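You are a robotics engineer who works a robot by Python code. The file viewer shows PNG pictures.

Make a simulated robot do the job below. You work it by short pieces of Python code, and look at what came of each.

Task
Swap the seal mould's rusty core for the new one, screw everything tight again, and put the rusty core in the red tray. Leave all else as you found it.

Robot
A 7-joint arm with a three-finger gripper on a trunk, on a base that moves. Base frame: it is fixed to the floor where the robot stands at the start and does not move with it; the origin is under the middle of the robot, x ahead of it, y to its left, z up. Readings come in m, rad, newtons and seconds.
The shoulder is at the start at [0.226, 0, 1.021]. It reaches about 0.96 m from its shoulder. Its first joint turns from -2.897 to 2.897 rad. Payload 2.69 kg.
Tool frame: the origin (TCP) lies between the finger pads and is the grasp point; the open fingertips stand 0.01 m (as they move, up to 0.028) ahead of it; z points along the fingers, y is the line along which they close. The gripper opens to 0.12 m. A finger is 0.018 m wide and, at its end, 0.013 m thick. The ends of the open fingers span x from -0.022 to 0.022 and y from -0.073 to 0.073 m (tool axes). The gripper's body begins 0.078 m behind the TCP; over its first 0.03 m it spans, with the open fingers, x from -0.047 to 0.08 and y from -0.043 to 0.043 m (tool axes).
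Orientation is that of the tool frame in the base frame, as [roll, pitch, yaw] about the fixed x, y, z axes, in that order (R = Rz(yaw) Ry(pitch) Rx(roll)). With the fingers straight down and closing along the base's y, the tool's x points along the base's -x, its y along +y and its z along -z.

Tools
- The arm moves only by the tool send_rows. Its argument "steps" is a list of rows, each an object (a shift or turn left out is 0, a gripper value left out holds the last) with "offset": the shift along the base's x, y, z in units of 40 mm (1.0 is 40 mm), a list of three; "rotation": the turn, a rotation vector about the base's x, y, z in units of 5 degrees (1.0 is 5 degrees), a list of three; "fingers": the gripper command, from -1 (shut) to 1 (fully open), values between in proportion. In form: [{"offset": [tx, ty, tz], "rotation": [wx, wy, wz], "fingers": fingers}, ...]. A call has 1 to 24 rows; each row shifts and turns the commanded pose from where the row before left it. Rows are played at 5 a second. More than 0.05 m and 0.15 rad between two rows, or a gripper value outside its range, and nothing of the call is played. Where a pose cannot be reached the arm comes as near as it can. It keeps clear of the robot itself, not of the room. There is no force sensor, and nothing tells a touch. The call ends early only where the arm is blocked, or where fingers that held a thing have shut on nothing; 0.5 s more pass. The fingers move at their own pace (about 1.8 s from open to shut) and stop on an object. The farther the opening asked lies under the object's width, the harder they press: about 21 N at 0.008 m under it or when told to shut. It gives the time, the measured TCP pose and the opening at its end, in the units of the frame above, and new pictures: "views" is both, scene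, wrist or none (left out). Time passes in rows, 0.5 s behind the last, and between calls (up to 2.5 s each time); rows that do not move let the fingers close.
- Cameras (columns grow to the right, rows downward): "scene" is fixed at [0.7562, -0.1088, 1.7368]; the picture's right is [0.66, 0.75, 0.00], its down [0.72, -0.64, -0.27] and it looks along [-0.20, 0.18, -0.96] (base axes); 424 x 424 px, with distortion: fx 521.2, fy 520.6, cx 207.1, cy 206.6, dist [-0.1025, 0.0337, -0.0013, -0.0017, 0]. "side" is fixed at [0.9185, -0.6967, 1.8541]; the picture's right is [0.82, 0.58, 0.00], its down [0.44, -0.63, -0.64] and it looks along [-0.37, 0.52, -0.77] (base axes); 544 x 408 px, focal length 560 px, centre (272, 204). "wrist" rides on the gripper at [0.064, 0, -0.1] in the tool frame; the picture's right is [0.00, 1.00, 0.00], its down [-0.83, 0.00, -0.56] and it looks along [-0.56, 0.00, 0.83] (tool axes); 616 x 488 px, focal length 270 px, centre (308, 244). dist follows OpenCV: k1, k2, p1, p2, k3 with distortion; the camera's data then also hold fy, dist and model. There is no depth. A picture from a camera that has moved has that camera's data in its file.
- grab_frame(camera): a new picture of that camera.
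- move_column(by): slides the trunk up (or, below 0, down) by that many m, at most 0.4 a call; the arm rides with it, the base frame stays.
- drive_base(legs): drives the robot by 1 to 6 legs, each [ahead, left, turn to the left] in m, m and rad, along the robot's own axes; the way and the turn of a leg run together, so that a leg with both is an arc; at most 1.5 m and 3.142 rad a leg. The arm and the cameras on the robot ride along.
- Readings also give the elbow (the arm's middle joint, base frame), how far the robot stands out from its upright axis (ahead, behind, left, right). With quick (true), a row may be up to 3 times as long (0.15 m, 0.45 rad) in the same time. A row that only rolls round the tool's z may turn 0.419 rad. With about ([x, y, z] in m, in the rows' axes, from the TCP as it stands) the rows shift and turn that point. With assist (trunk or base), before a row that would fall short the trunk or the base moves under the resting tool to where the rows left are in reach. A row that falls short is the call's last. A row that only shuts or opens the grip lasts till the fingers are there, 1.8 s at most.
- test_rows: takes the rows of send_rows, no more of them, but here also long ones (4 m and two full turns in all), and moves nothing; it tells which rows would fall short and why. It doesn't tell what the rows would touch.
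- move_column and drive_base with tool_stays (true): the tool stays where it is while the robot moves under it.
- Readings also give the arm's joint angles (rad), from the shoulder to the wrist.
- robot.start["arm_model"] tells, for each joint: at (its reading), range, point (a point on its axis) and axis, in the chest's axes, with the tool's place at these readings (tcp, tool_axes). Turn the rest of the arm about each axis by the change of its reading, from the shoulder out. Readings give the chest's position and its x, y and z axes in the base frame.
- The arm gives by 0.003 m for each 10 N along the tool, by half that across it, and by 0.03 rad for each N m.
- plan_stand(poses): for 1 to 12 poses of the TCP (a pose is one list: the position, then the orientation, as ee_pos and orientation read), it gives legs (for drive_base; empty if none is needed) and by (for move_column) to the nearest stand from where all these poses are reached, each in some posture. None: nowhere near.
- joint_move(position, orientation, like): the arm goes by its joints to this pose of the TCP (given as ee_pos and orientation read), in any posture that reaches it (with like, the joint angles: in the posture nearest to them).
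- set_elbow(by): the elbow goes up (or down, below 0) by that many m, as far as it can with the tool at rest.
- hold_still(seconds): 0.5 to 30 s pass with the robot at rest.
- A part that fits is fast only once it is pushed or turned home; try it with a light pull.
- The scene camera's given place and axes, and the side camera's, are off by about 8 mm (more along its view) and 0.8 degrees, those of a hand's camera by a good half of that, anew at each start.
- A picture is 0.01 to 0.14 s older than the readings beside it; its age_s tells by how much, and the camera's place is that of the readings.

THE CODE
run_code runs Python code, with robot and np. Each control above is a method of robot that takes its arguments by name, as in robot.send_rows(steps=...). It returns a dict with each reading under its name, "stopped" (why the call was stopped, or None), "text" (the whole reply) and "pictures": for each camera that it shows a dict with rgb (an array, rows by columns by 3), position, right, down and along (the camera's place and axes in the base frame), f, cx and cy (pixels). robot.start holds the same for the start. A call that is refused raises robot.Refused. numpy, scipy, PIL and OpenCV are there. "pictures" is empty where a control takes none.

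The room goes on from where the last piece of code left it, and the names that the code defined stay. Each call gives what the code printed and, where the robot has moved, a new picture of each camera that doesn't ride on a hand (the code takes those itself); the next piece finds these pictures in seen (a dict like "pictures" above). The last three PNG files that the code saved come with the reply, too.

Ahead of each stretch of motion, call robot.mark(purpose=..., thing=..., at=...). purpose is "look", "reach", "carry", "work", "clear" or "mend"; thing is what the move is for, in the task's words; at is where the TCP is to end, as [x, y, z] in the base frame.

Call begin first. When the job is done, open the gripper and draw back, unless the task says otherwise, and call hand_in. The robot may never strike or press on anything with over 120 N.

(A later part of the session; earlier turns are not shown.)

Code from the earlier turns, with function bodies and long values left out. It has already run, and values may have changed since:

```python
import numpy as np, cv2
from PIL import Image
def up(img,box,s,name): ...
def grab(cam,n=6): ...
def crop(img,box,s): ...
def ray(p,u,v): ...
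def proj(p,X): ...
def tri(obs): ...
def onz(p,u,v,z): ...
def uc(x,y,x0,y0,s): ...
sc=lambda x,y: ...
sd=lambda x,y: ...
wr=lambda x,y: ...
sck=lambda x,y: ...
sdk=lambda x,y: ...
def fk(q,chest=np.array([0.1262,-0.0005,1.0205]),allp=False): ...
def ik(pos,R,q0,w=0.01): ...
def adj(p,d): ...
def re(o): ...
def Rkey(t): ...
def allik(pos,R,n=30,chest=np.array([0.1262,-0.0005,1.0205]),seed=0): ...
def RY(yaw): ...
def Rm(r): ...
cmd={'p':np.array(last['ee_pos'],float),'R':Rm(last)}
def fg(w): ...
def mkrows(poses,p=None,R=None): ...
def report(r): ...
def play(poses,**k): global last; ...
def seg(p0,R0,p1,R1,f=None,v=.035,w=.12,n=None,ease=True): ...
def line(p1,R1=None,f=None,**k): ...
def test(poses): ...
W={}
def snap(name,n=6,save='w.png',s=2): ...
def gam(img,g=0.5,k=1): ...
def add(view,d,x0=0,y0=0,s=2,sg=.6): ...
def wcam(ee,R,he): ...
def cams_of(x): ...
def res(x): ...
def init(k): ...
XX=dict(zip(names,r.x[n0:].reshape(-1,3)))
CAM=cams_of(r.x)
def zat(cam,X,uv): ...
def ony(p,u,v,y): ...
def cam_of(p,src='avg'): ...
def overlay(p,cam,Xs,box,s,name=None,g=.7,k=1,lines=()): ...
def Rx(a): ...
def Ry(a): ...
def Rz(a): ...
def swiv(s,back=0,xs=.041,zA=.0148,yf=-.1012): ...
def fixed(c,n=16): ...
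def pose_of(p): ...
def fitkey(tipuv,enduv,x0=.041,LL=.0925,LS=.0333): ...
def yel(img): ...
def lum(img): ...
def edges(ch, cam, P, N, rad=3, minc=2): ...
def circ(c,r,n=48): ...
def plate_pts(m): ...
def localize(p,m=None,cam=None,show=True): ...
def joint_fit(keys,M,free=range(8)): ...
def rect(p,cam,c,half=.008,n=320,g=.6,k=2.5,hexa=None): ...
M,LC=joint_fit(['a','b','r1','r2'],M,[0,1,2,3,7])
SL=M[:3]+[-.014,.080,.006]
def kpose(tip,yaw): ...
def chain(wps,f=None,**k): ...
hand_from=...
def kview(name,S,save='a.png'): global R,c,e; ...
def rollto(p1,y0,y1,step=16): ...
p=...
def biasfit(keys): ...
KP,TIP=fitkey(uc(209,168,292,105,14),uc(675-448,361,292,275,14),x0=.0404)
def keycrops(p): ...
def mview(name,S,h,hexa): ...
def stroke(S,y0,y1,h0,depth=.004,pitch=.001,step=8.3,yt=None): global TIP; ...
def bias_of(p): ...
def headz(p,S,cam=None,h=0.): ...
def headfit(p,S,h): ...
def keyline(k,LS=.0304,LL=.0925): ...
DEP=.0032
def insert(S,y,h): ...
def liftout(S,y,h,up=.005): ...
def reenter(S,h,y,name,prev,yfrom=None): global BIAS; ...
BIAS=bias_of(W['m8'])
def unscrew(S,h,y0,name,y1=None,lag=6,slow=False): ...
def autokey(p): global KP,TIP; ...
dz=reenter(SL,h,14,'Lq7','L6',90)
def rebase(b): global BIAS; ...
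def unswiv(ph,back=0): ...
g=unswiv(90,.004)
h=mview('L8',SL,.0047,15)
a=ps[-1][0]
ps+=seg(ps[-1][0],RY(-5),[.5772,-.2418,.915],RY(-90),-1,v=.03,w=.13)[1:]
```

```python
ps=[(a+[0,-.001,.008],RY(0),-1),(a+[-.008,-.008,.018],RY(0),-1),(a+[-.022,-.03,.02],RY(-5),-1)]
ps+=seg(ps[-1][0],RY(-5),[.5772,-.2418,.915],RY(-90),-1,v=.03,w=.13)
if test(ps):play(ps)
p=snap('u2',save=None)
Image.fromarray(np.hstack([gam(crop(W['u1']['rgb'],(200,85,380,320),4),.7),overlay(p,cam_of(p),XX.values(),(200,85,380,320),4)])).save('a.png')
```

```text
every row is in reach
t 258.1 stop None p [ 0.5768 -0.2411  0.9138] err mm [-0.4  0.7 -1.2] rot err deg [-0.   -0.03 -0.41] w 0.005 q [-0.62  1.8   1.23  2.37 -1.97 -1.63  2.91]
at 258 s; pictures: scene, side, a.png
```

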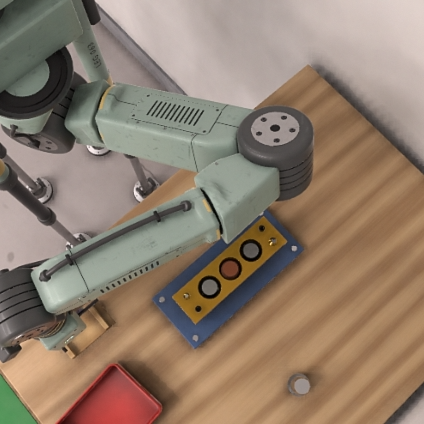

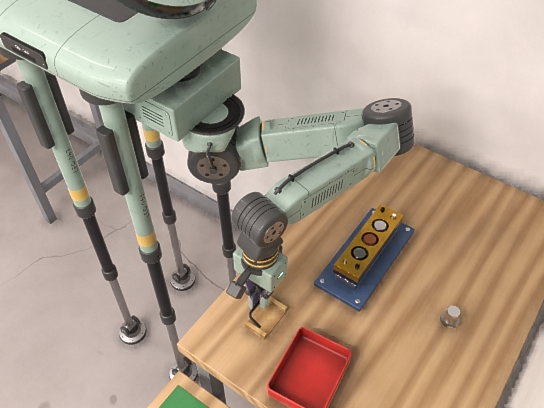

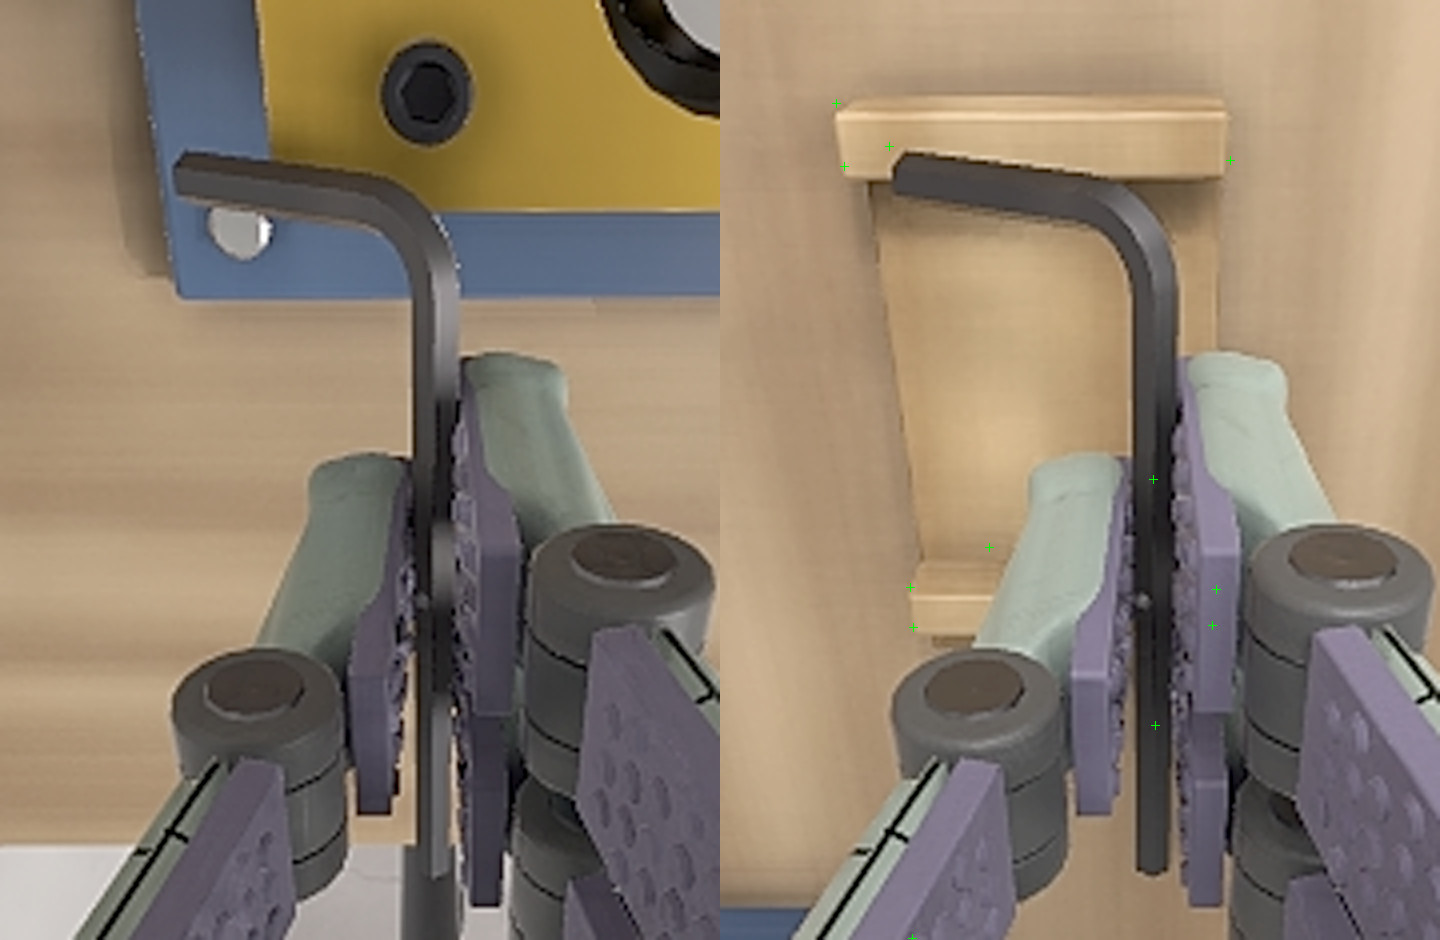

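```python
def laydown(zf=.8828):
    ps=chain([(np.array([.5815,-.2415,zf+.019]),RY(-90))],v=.01,ease=False)
    for ph in np.radians([24,17,10,4,0]):ps.append((np.array([.6107-.0335*np.cos(ph),-.2415,zf+.0365*np.sin(ph)]),RY(-90),-1))
    return ps
play(laydown());p1=snap('u3',save=None)
robot.mark(purpose='clear',thing='hex key',at=[.5772,-.2415,.915])
play([(cmd['p'].copy(),RY(-90),fg(.02))]+line([.5772,-.2415,.915],v=.02,f=fg(.02)));p=snap('u4',save=None)
Image.fromarray(np.hstack([gam(crop(p1['rgb'],(200,85,380,320),4),.7),overlay(p,cam_of(p),XX.values(),(200,85,380,320),4)])).save('a.png')
zs=np.arange(0,.06,.005)
Image.fromarray(np.hstack([overlay(W['a'],LC['a'],[M[:3]+[-.028,-.098,-z] for z in zs],(435,115,485,165),14),overlay(W['c'],cam_of(W['c']),[M[:3]+[.028,-.098,-z] for z in zs],(110,335,180,405),10)])).save('b.png')
```

```text
t 259.8 stop None p [ 0.577  -0.2412  0.8833] err mm [-0.2  0.3  0.5] rot err deg [-0.06  0.03 -0.3 ] w 0.0058 q [-0.62  1.76  1.32  2.41 -1.89 -1.59  2.9 ]
t 261.5 stop None p [ 0.5755 -0.2414  0.9157] err mm [-1.7  0.1  0.7] rot err deg [-0.06 -0.09 -0.3 ] w 0.0202 q [-0.62  1.8   1.23  2.38 -1.97 -1.63  2.91]
at 262 s; pictures: scene, side, a.png, b.png
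```

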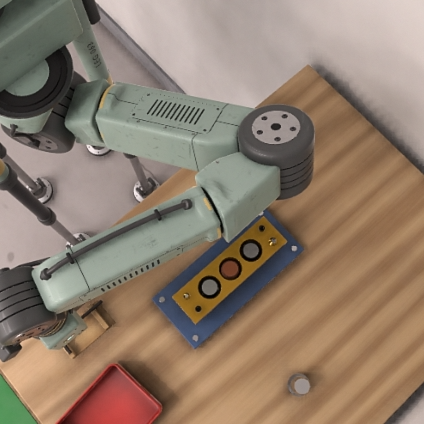

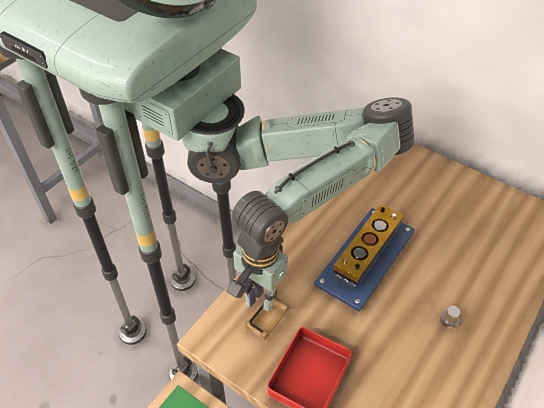

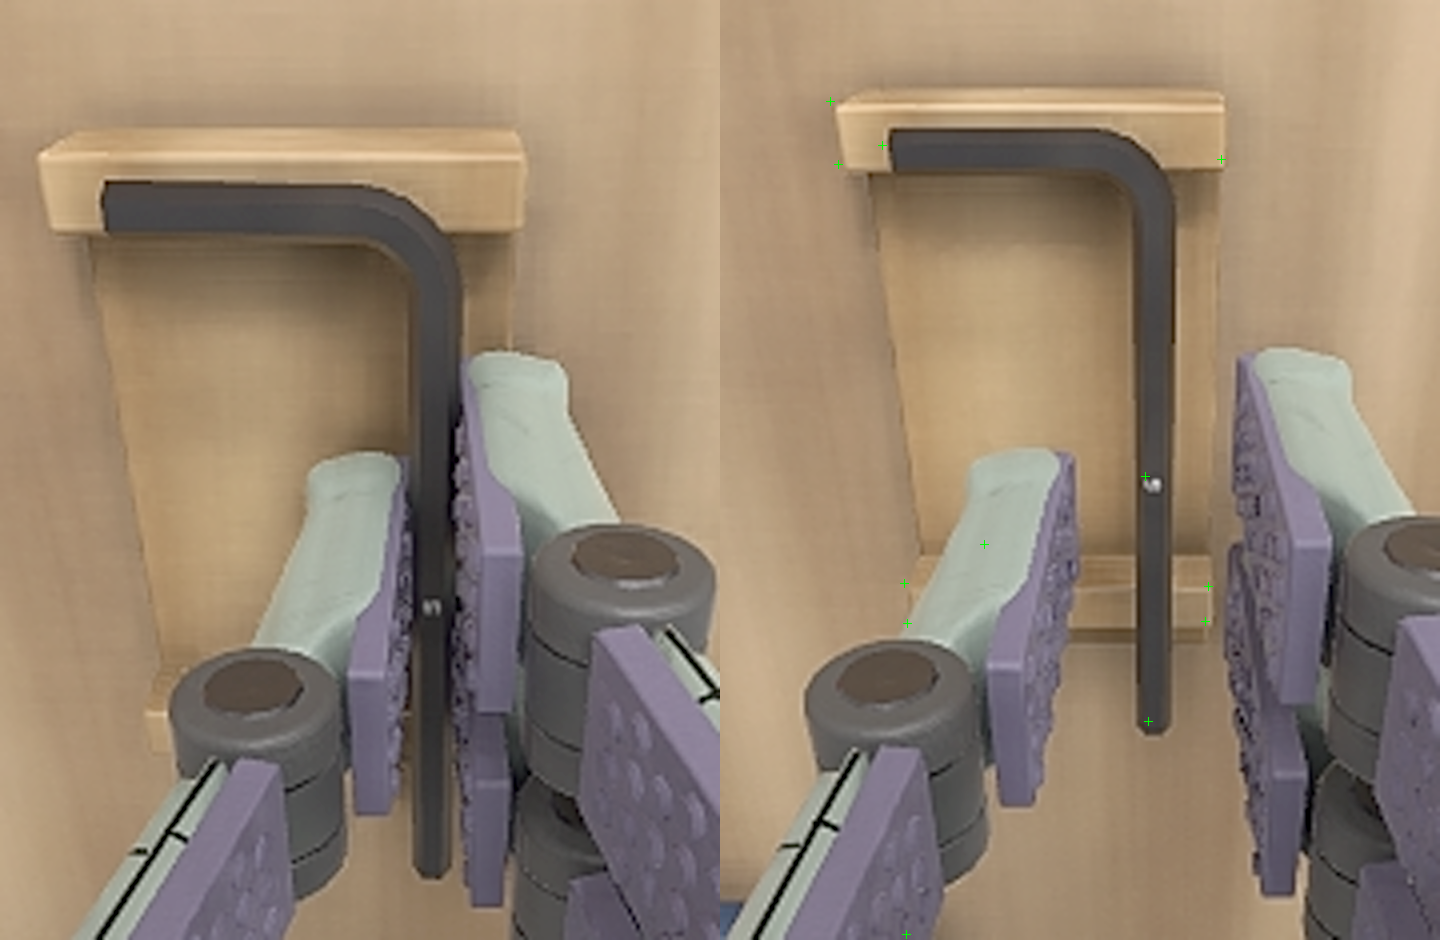

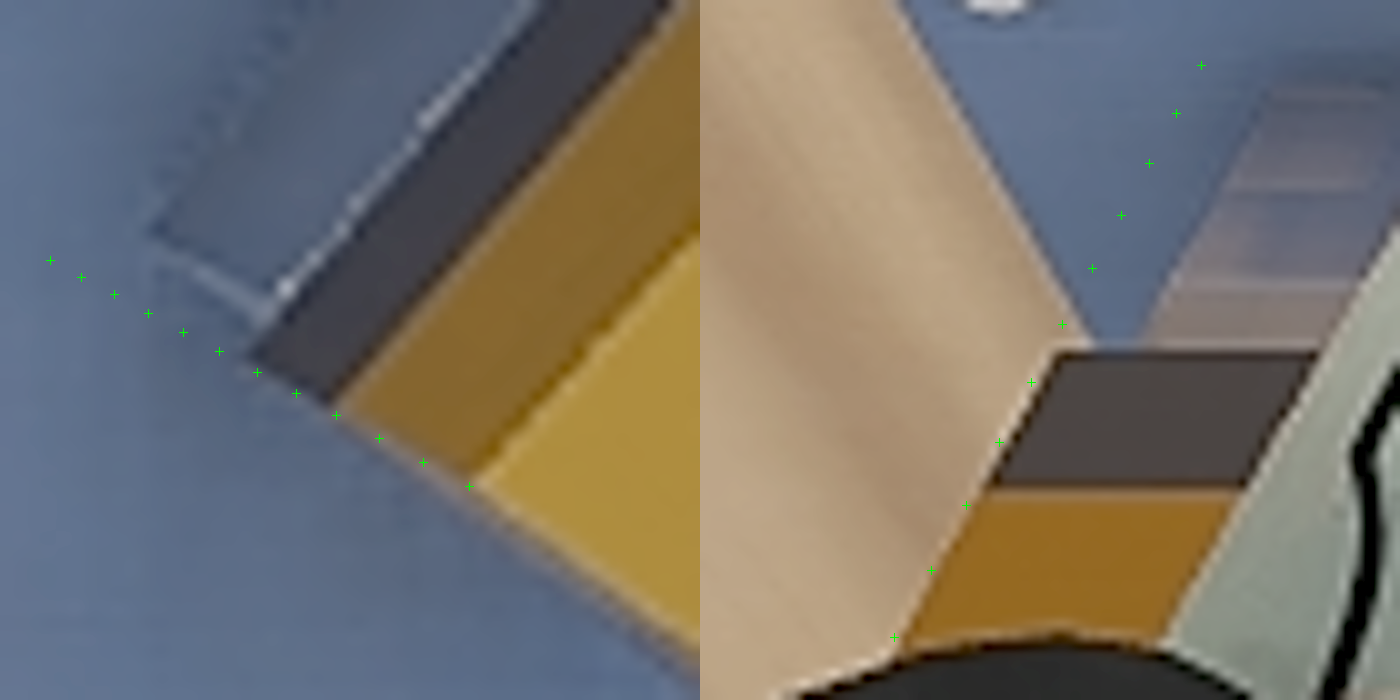

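```python
from scipy.interpolate import PchipInterpolator
def flow(wps,f=None,v=.035,w=8.2):
    # wps: list of [x,y,z,yaw], first = present pose; smooth path through them
    A=np.array(wps,float);d=np.maximum(np.linalg.norm(np.diff(A[:,:3],axis=0),axis=1)/v,abs(np.diff(A[:,3]))/w);t=np.r_[0,np.cumsum(d)]
    B=PchipInterpolator(t,A)(np.linspace(0,t[-1],400));d=np.maximum(np.linalg.norm(np.diff(B[:,:3],axis=0),axis=1)/v,abs(np.diff(B[:,3]))/w);s=np.r_[0,np.cumsum(d)]
    n=max(int(np.ceil(s[-1]-.7)),1);st=np.r_[.4,np.ones(n),.3];u=np.cumsum(st)/st.sum()*s[-1]
    C=np.stack([np.interp(u,s,B[:,i]) for i in range(4)],1)
    return [(c[:3],RY(c[3]),f) for c in C]
here=lambda yaw:list(cmd['p'])+[yaw]
G=np.array([M[0],M[1],.915])
robot.mark(purpose='reach',thing="seal mould's plates",at=[float(v) for v in G])
ps=flow([here(-90),[.60,-.20,.965,-45],[.67,-.03,.975,55],[G[0],G[1],.958,90]],f=fg(.078))
ps[0]=(ps[0][0],ps[0][1],fg(.02))
if test(ps):
    play(ps);p=snap('P0');p['loc']=localize(p)[0];print(hand_from(p['loc']))
```

```text
every row is in reach
t 266.8 stop None p [ 0.6819 -0.0039  0.9597] err mm [-0.2 -1.4  1.7] rot err deg [ 0.06 -0.21 -0.27] w 0.0776 q [-1.34  1.93  1.24  2.17 -2.05 -1.62  0.68]
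loc d [-0.0002 -0.0004  0.0004  0.0039  0.0006 -0.0015] n 261 med 0.1281690234040215
(array([ 0.6823, -0.003 ,  0.9582]), array([[ 0.0004,  1.    ,  0.0022],
       [ 1.    , -0.0004,  0.0052],
       [ 0.0052,  0.0022, -1.    ]]))
at 267 s; pictures: scene, side, w.png
```

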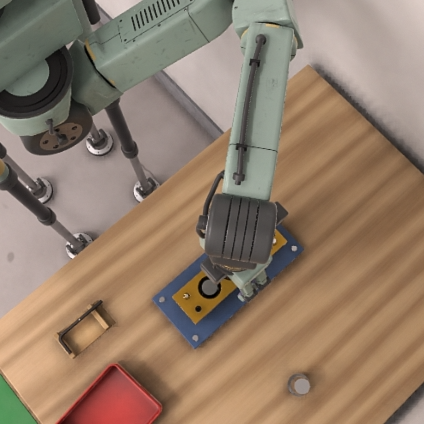

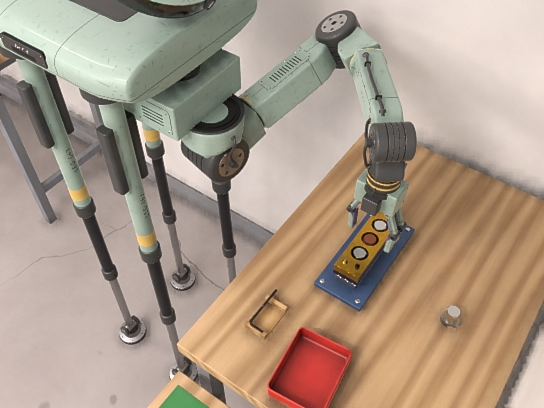

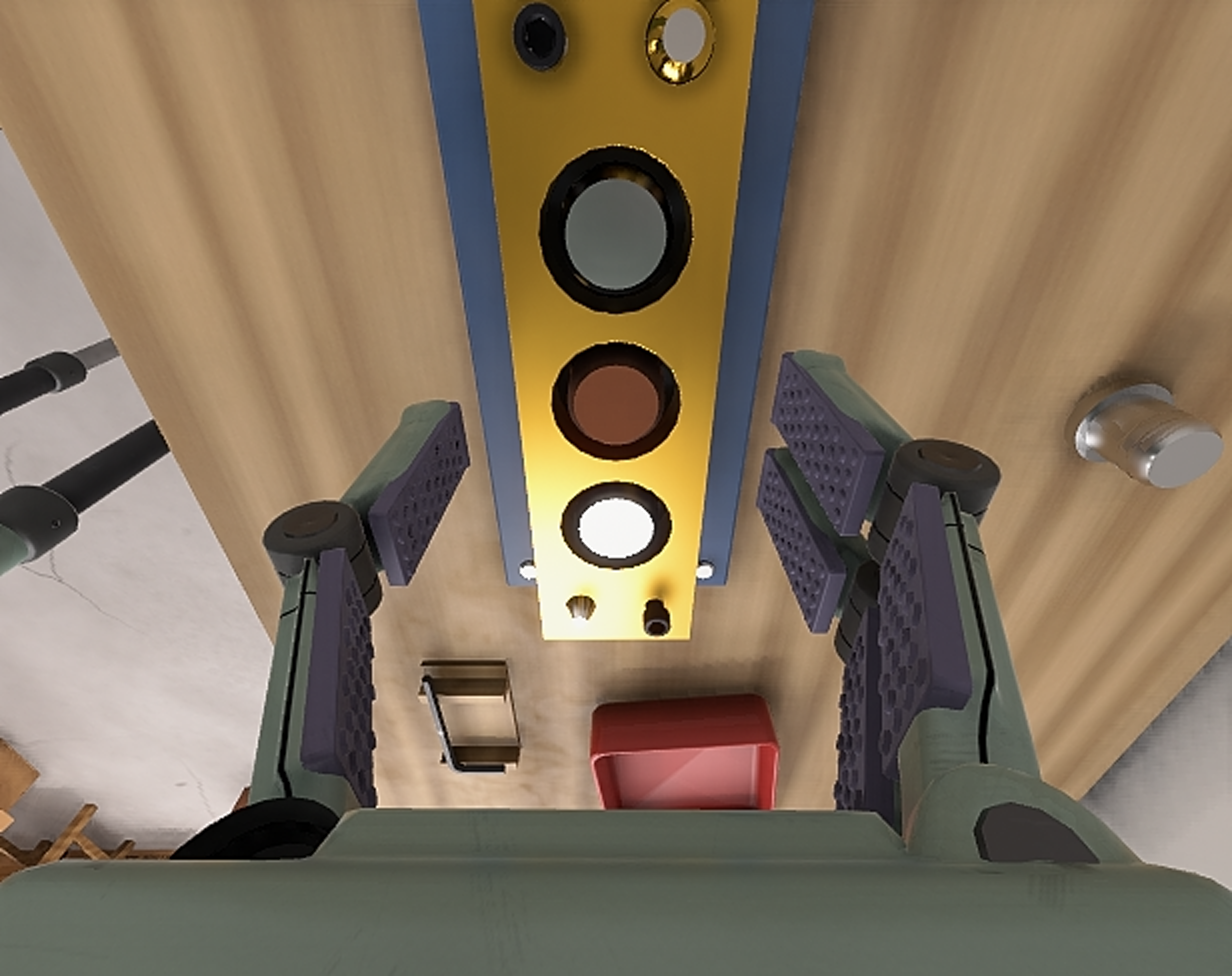

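```python
def hb(p):
    e,R=hand_from(p['loc']);t=np.array([0,0,.03]);return e+R@t-p['cmd'][0]-p['cmd'][1]@t
rebase(hb(W['P0']))
play(line(G,v=.018,f=fg(.078))+[(G,RY(90),-1)])
p1=snap('P1',save=None);s1=fixed('side',10)
robot.mark(purpose='carry',thing="seal mould's plates",at=[.80,0.0,.876])
play([(G+[0,0,z],RY(90),-1) for z in(.001,.003,.006,.009,.011)])
p2=snap('P2',save=None);s2=fixed('side',10)
Image.fromarray(np.hstack([gam(crop(q['rgb'],(130,0,490,400),2),.8) for q in(p1,p2)])).save('a.png')
Image.fromarray(np.hstack([gam(crop(q['rgb'],(320,215,410,305),8),.7) for q in(s1,s2)])).save('b.png')
```

```text
t 269.1 stop None p [ 0.681  -0.0019  0.9141] err mm [-1.1  0.6 -0.9] rot err deg [ 0.11 -0.21 -0.28] w 0.0559 q [-1.34  1.89  1.34  2.22 -1.96 -1.56  0.66]
t 270.4 stop None p [ 0.6823 -0.002   0.921 ] err mm [ 0.2  0.5 -5. ] rot err deg [ 0.23  0.03 -0.33] w 0.0559 q [-1.34  1.9   1.32  2.21 -1.98 -1.57  0.67]
at 270 s; pictures: scene, side, a.png, b.png
```

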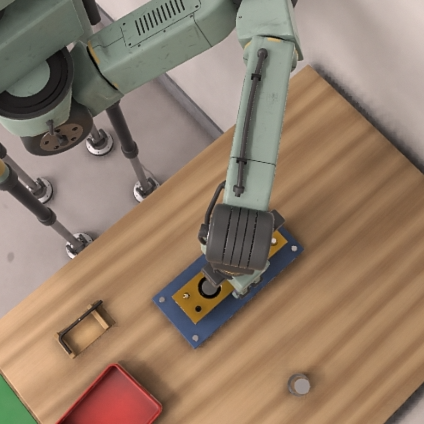

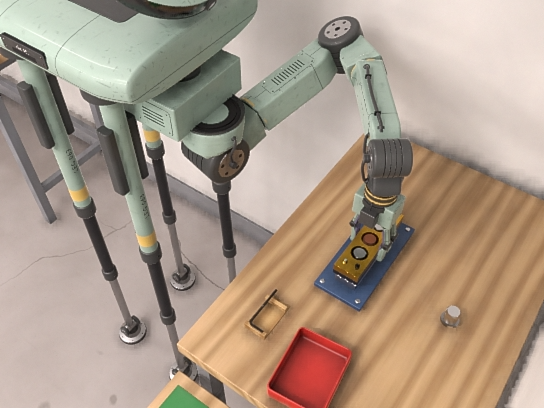

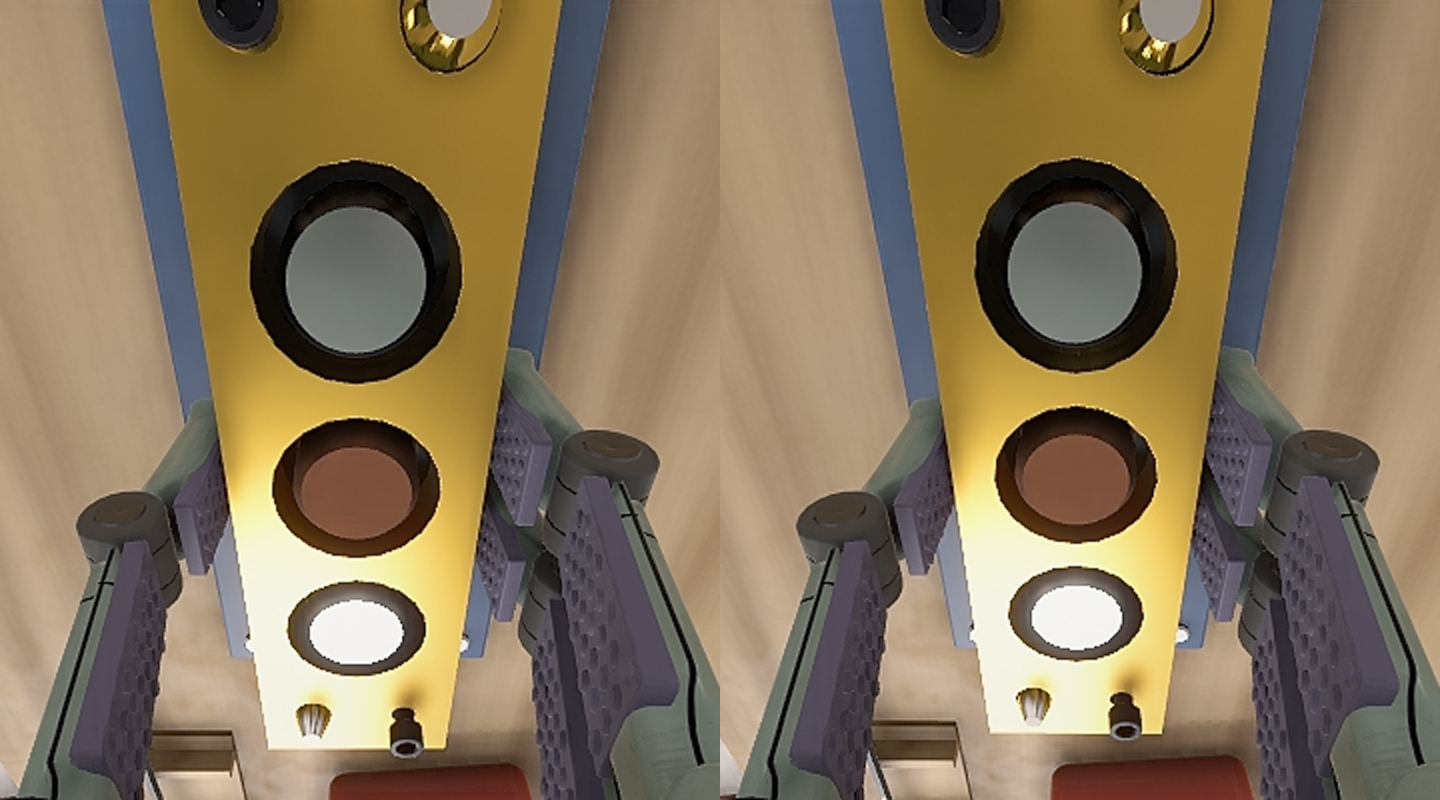

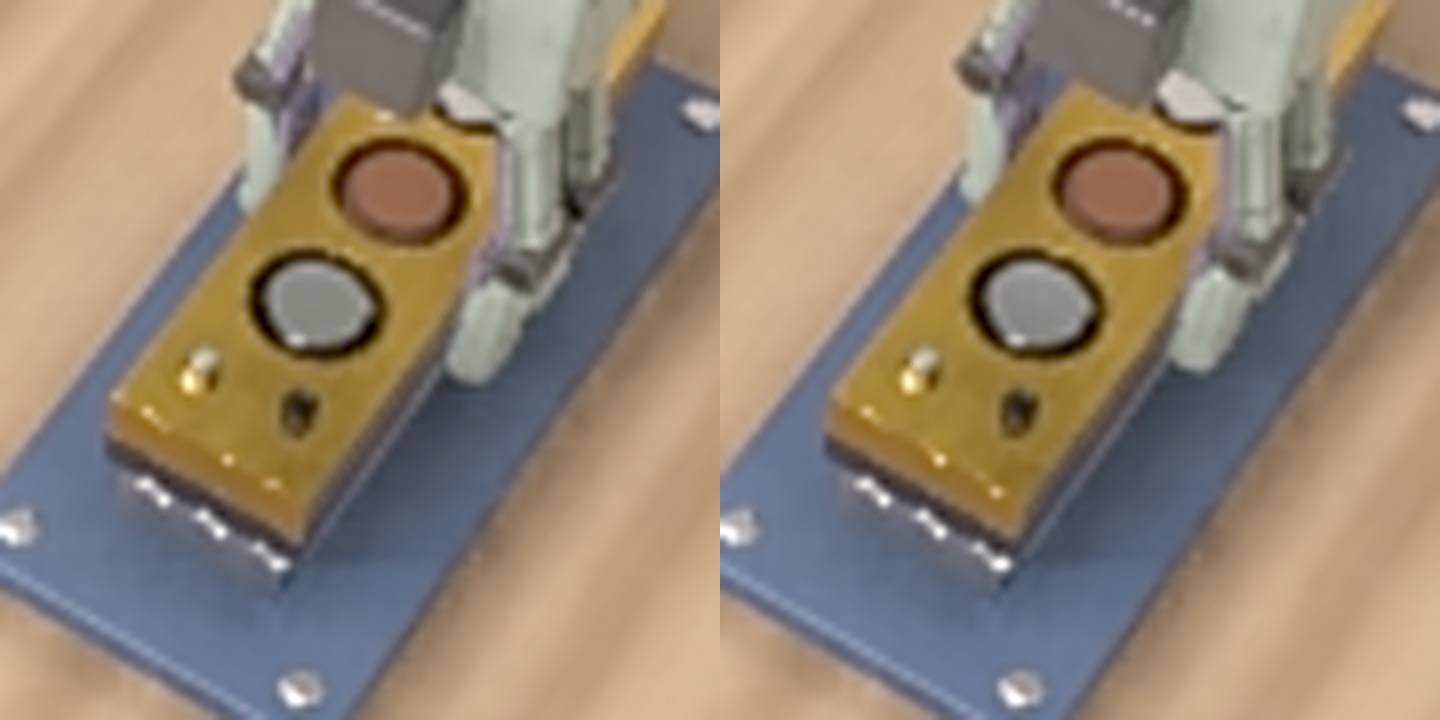

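```python
for k in('P1','P2'):
    W[k]['loc']=localize(W[k])[0];print(hand_from(W[k]['loc'])[0],W[k]['cmd'][0])
G=np.array([M[0],M[1],.928])
robot.mark(purpose='mend',thing="seal mould's yellow plate",at=[float(v) for v in G])
play([(cmd['p'].copy(),RY(90),fg(.063)),(G,RY(90),fg(.063)),(G,RY(90),fg(.063)),(G,RY(90),-1)])
p1=snap('P3',save=None);p1['loc']=localize(p1)[0];print(hand_from(p1['loc'])[0])
robot.mark(purpose='carry',thing="seal mould's yellow plate",at=[.80,0.0,.876])
play([(G+[0,0,z],RY(90),-1) for z in(.001,.003,.006,.008,.009)])
p2=snap('P4',save=None);s2=fixed('side',10)
Image.fromarray(np.hstack([gam(crop(q['rgb'],(130,0,490,400),2),.8) for q in(p1,p2)])).save('a.png')
Image.fromarray(np.hstack([gam(crop(q['rgb'],(320,215,410,305),8),.7) for q in(s1,s2)])).save('b.png')
```

```text
loc d [-0.0002  0.001  -0.0004  0.0037  0.0043  0.0016] n 232 med 0.1391164243215402
[ 0.6822 -0.0019  0.9148] [ 0.6821 -0.0025  0.915 ]
loc d [-0.0006  0.0006  0.      0.0014  0.0003 -0.0051] n 232 med 0.13036248625057742
[ 0.6822 -0.0019  0.9202] [ 0.6821 -0.0025  0.926 ]
t 272.4 stop None p [ 0.6829 -0.0016  0.928 ] err mm [0.8 0.9 0. ] rot err deg [-0.06 -0.38 -0.27] w 0.0559 q [-1.35  1.9   1.3   2.21 -1.99 -1.58  0.67]
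loc d [-0.0014 -0.     -0.0005 -0.0011  0.0007 -0.004 ] n 239 med 0.13845310105481362
[ 0.6821 -0.0021  0.928 ]
t 273.7 stop None p [ 0.6819 -0.0022  0.934 ] err mm [-0.2  0.3 -3. ] rot err deg [-0.17 -0.32 -0.16] w 0.0559 q [-1.35  1.9   1.29  2.2  -2.   -1.59  0.67]
at 274 s; pictures: scene, side, a.png, b.png
```

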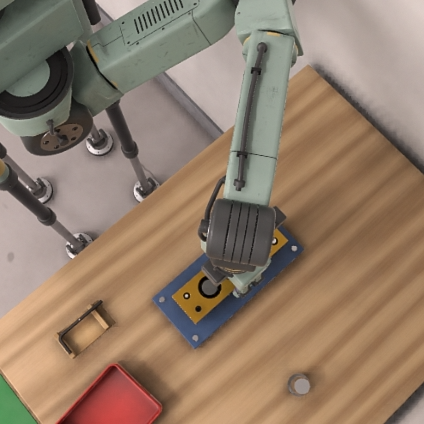

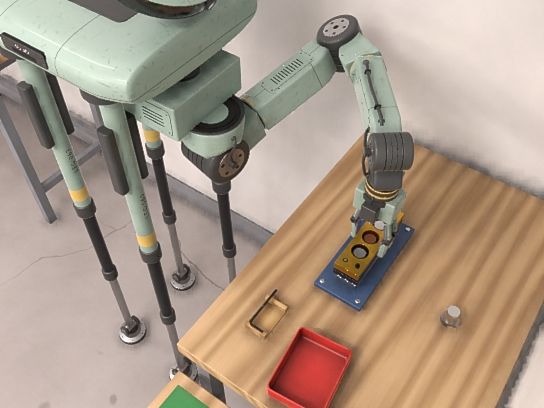

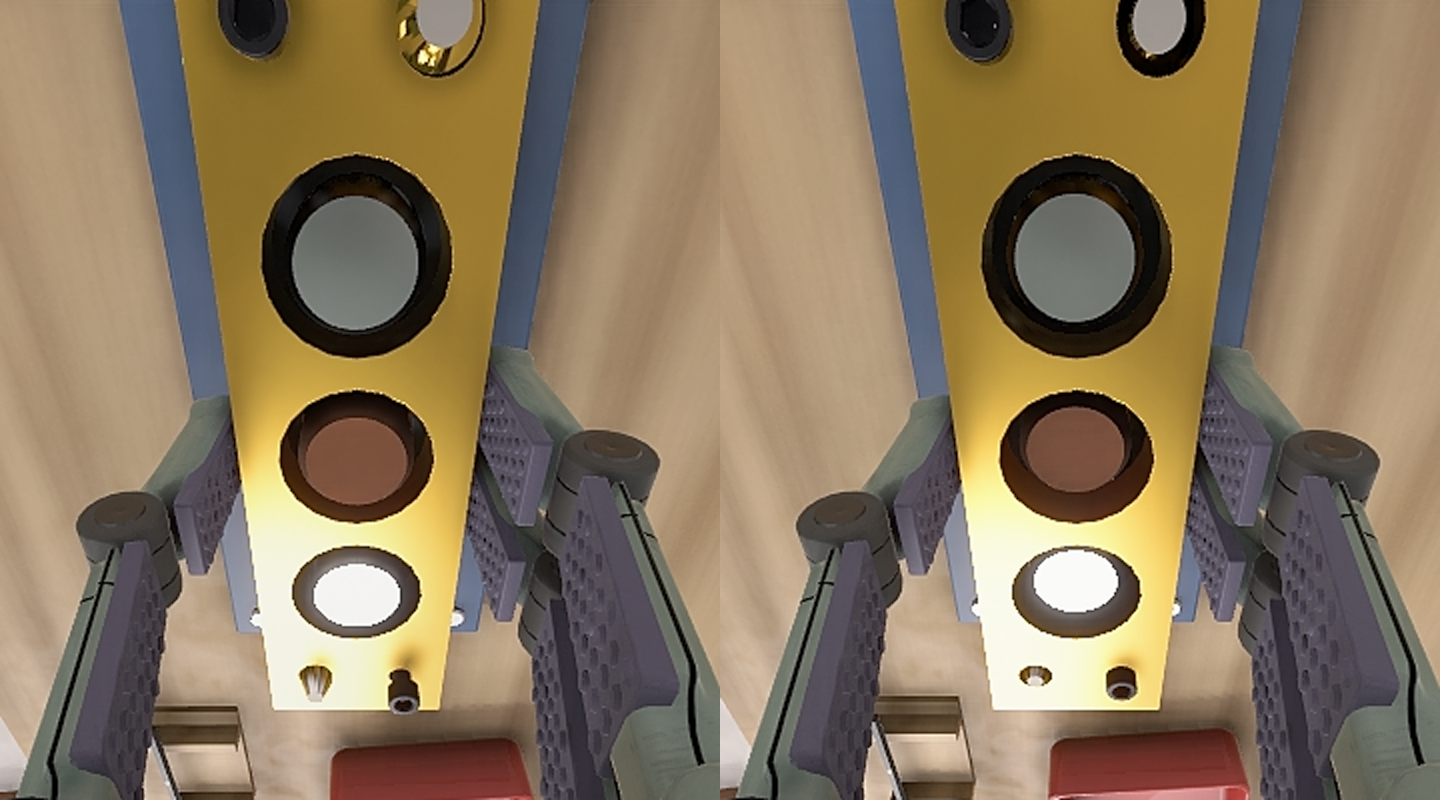

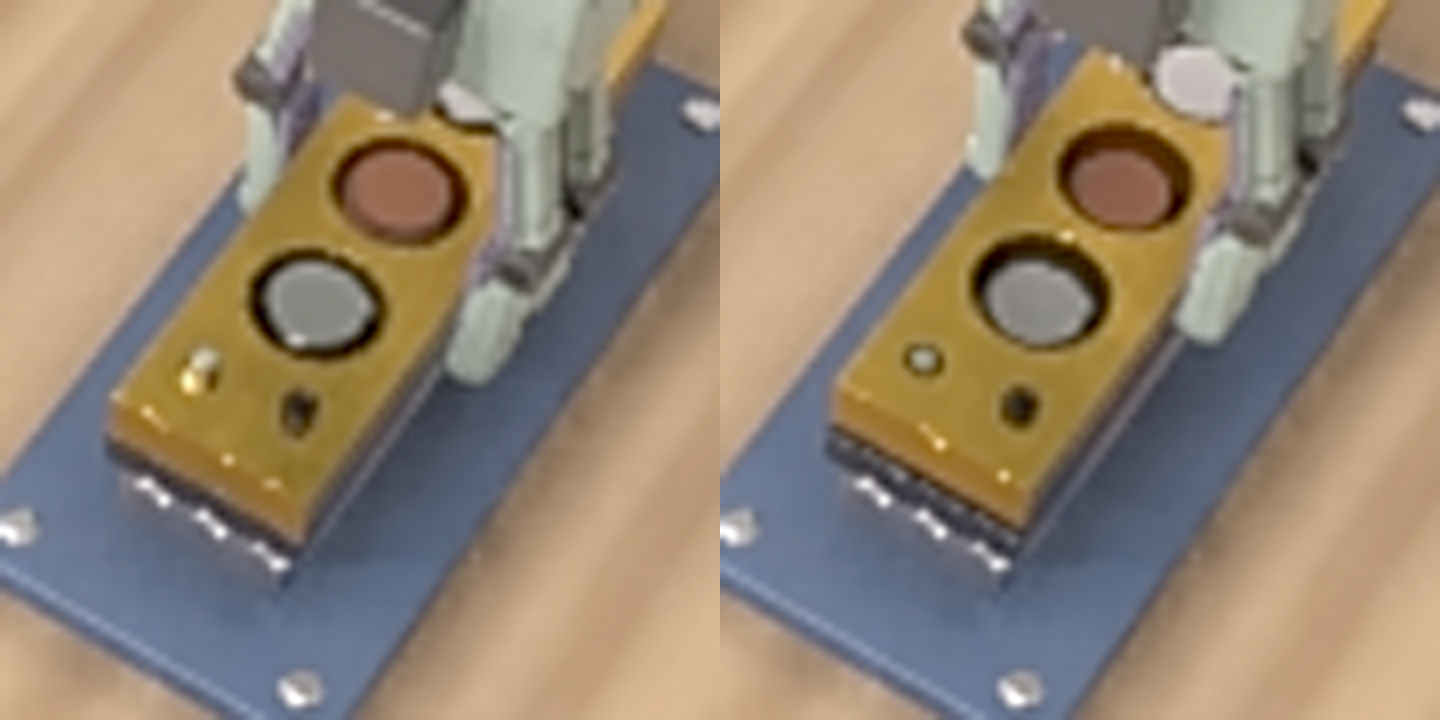

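```python
def smooth(p1,n,R1=None,f=-1):
    s=(1-np.cos(np.linspace(0,np.pi,n+1)[1:]))/2;p0=cmd['p'].copy()
    return [(p0+(np.array(p1)-p0)*a,cmd['R'],f) for a in s]
play(smooth(G+[0,0,.058],14))
p=snap('P5',save='a.png');s2=fixed('side',10)
Image.fromarray(gam(crop(s2['rgb'],(320,205,420,305),10),.7)).save('b.png')
```

```text
t 276.6 stop None p [ 0.6817 -0.0026  0.9856] err mm [-0.4 -0.1 -0.4] rot err deg [-0.   -0.21 -0.5 ] w 0.0559 q [-1.35  1.96  1.19  2.13 -2.1  -1.66  0.7 ]
at 277 s; pictures: scene, side, a.png, b.png
```

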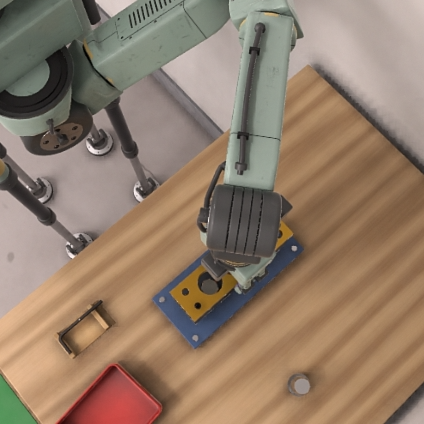

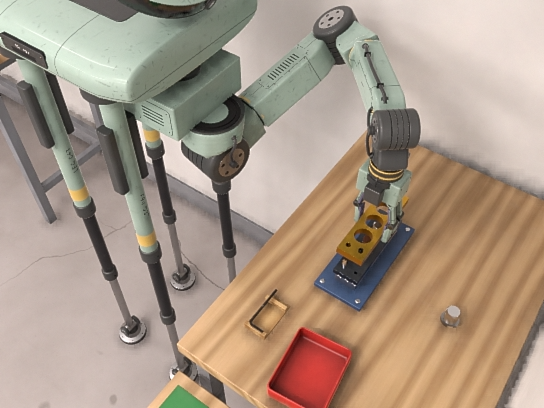

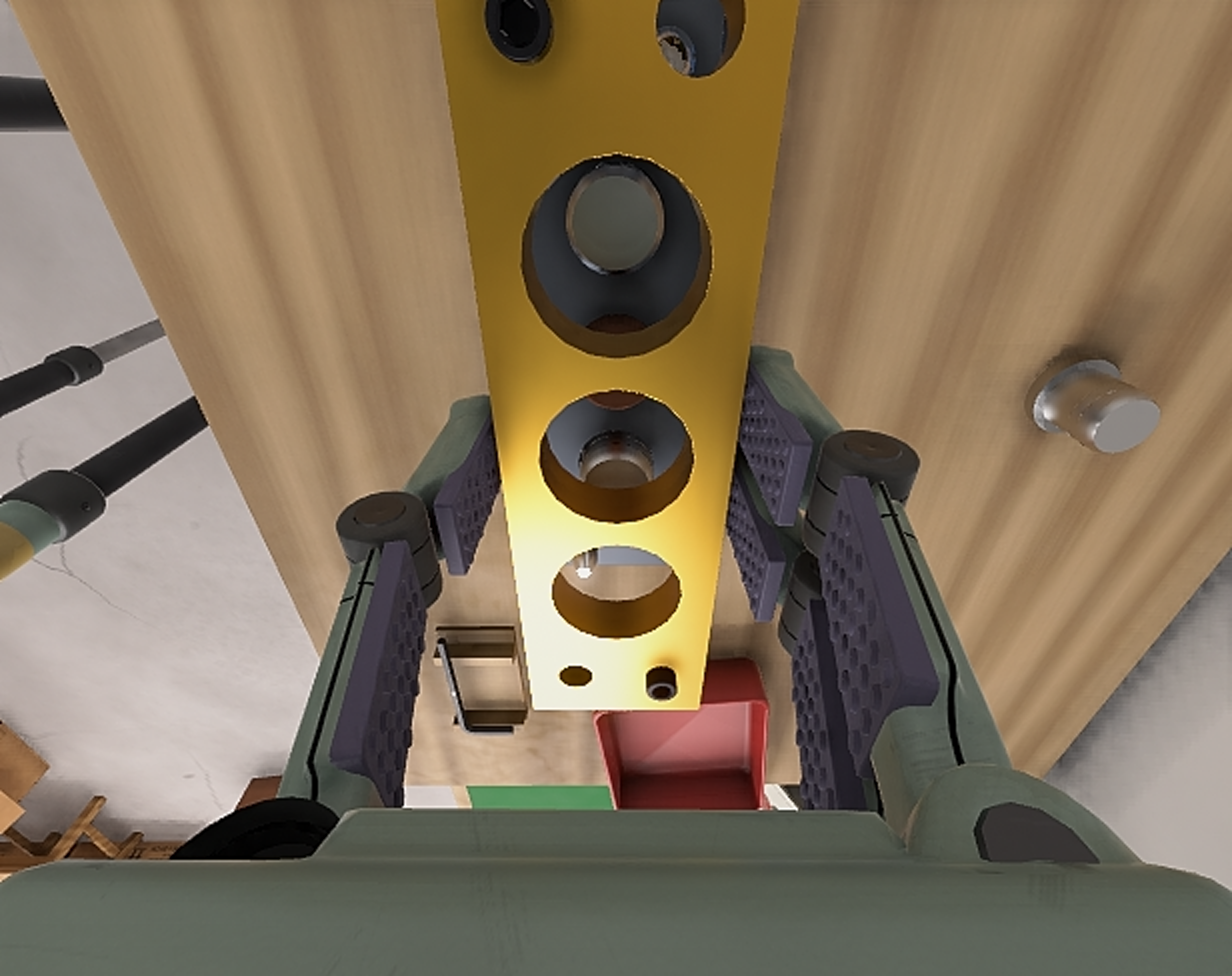

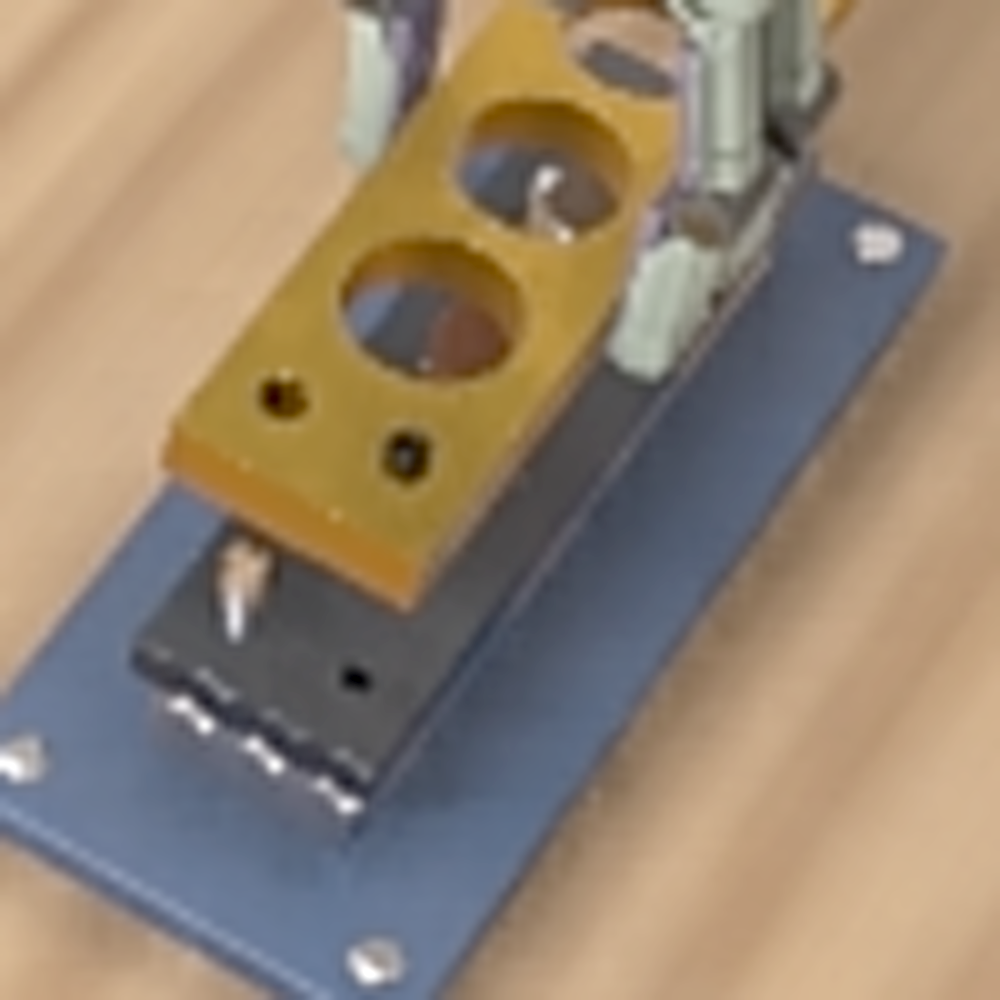

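```python
for uvs in [[(115,361),(302,326)],[(165,408),(353,348)]]:
    print(tri([(CAM['scene'],*uvs[0]),(CAM['side'],*uvs[1])]))
for uv in [(302,326),(353,348),(267,384)]:print(onz(CAM['side'],*uv,.884))
for xy in [(918,275),(1312,250),(1368,438),(935,470)]:print(onz(CAM['s'],*wr(*xy)[1:],.884))
c5=cam_of(W['P5'])
print(tri([(W['P0']['loc'],*uc(1184,458,0,0,2)),(c5,*uc(1127,425,0,0,2)),(CAM['scene'],*uc(355,342,280,365,16)),(CAM['side'],*uc(350,245,432,296,16))]))
Image.fromarray(np.hstack([gam(crop(W['P0']['rgb'],(526,175,616,255),8),.8),gam(crop(W['P5']['rgb'],(500,160,590,240),8),.8)])).save('a.png')
```

```text
(array([ 0.6684, -0.2342,  0.879 ]), array([0., 0.]))
(array([ 0.7736, -0.2206,  0.8868]), array([0.0015, 0.0015]))
[ 0.6696 -0.2366  0.884 ]
[ 0.7717 -0.2197  0.884 ]
[ 0.6815 -0.368   0.884 ]
[ 0.7703 -0.2256  0.884 ]
[ 0.787  -0.3608  0.884 ]
[ 0.6819 -0.3723  0.884 ]
[ 0.6651 -0.2392  0.884 ]
(array([ 0.8926, -0.0393,  0.8846]), array([0.0005, 0.0002, 0.0005, 0.0003]))
at 277 s; pictures: a.png
```

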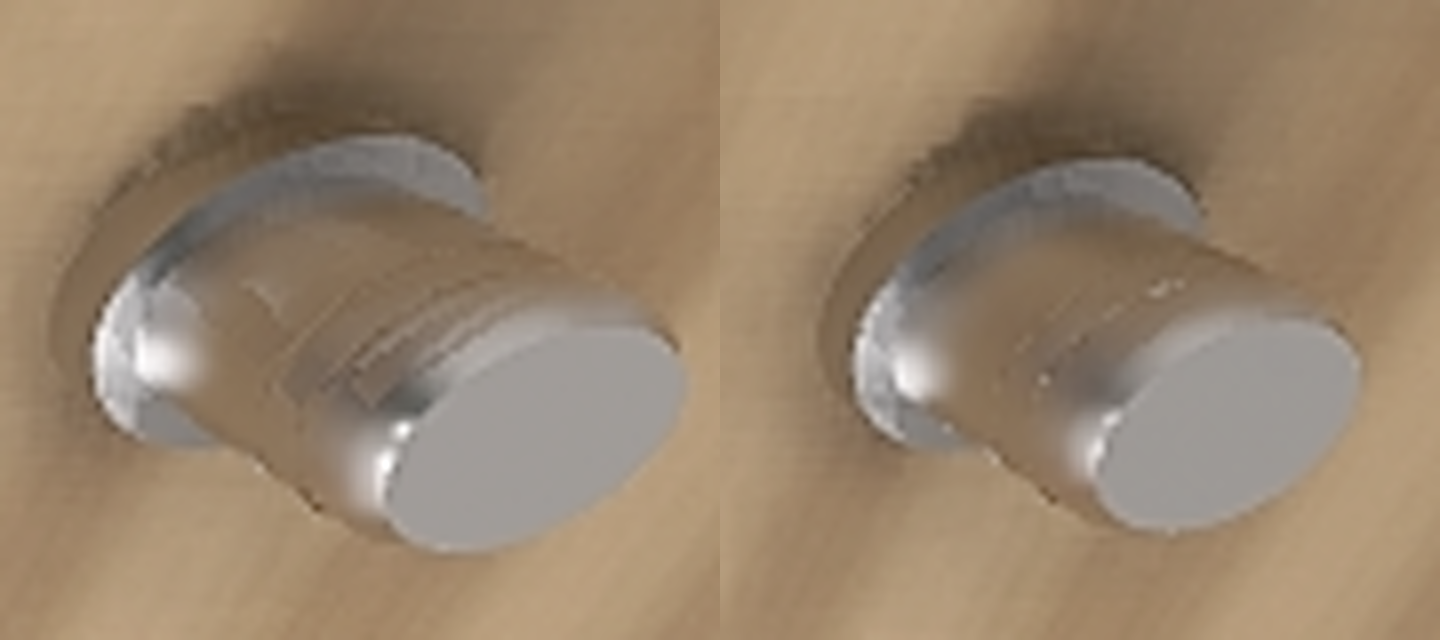

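```python
def sflow(wps,n,f=-1):
    A=np.array(wps,float);d=np.linalg.norm(np.diff(A[:,:3],axis=0),axis=1);t=np.r_[0,np.cumsum(d)]
    s=(1-np.cos(np.linspace(0,np.pi,n+1)[1:]))/2
    return [(c[:3],RY(c[3]),f) for c in PchipInterpolator(t,A)(s*t[-1])]
YP=np.array([.80,.12,.876])
robot.mark(purpose='carry',thing="seal mould's yellow plate",at=[float(v) for v in YP])
ps=sflow([here(90),[.75,.06,.986,90],[.792,.11,.955,90],[.80,.12,.91,90],list(YP)+[90]],24)
if test(ps):
    play(ps);p=snap('P6',save='a.png')
    s2=fixed('side',10);Image.fromarray(gam(crop(s2['rgb'],(320,190,480,310),8),.7)).save('b.png')
```

```text
every row is in reach
t 281.7 stop None p [0.7987 0.121  0.8774] err mm [-1.3  1.   1.4] rot err deg [-0.06 -0.15 -0.27] w 0.0559 q [-1.26  1.77  1.5   1.75 -1.78 -1.6   1.07]
at 282 s; pictures: scene, side, a.png, b.png
```

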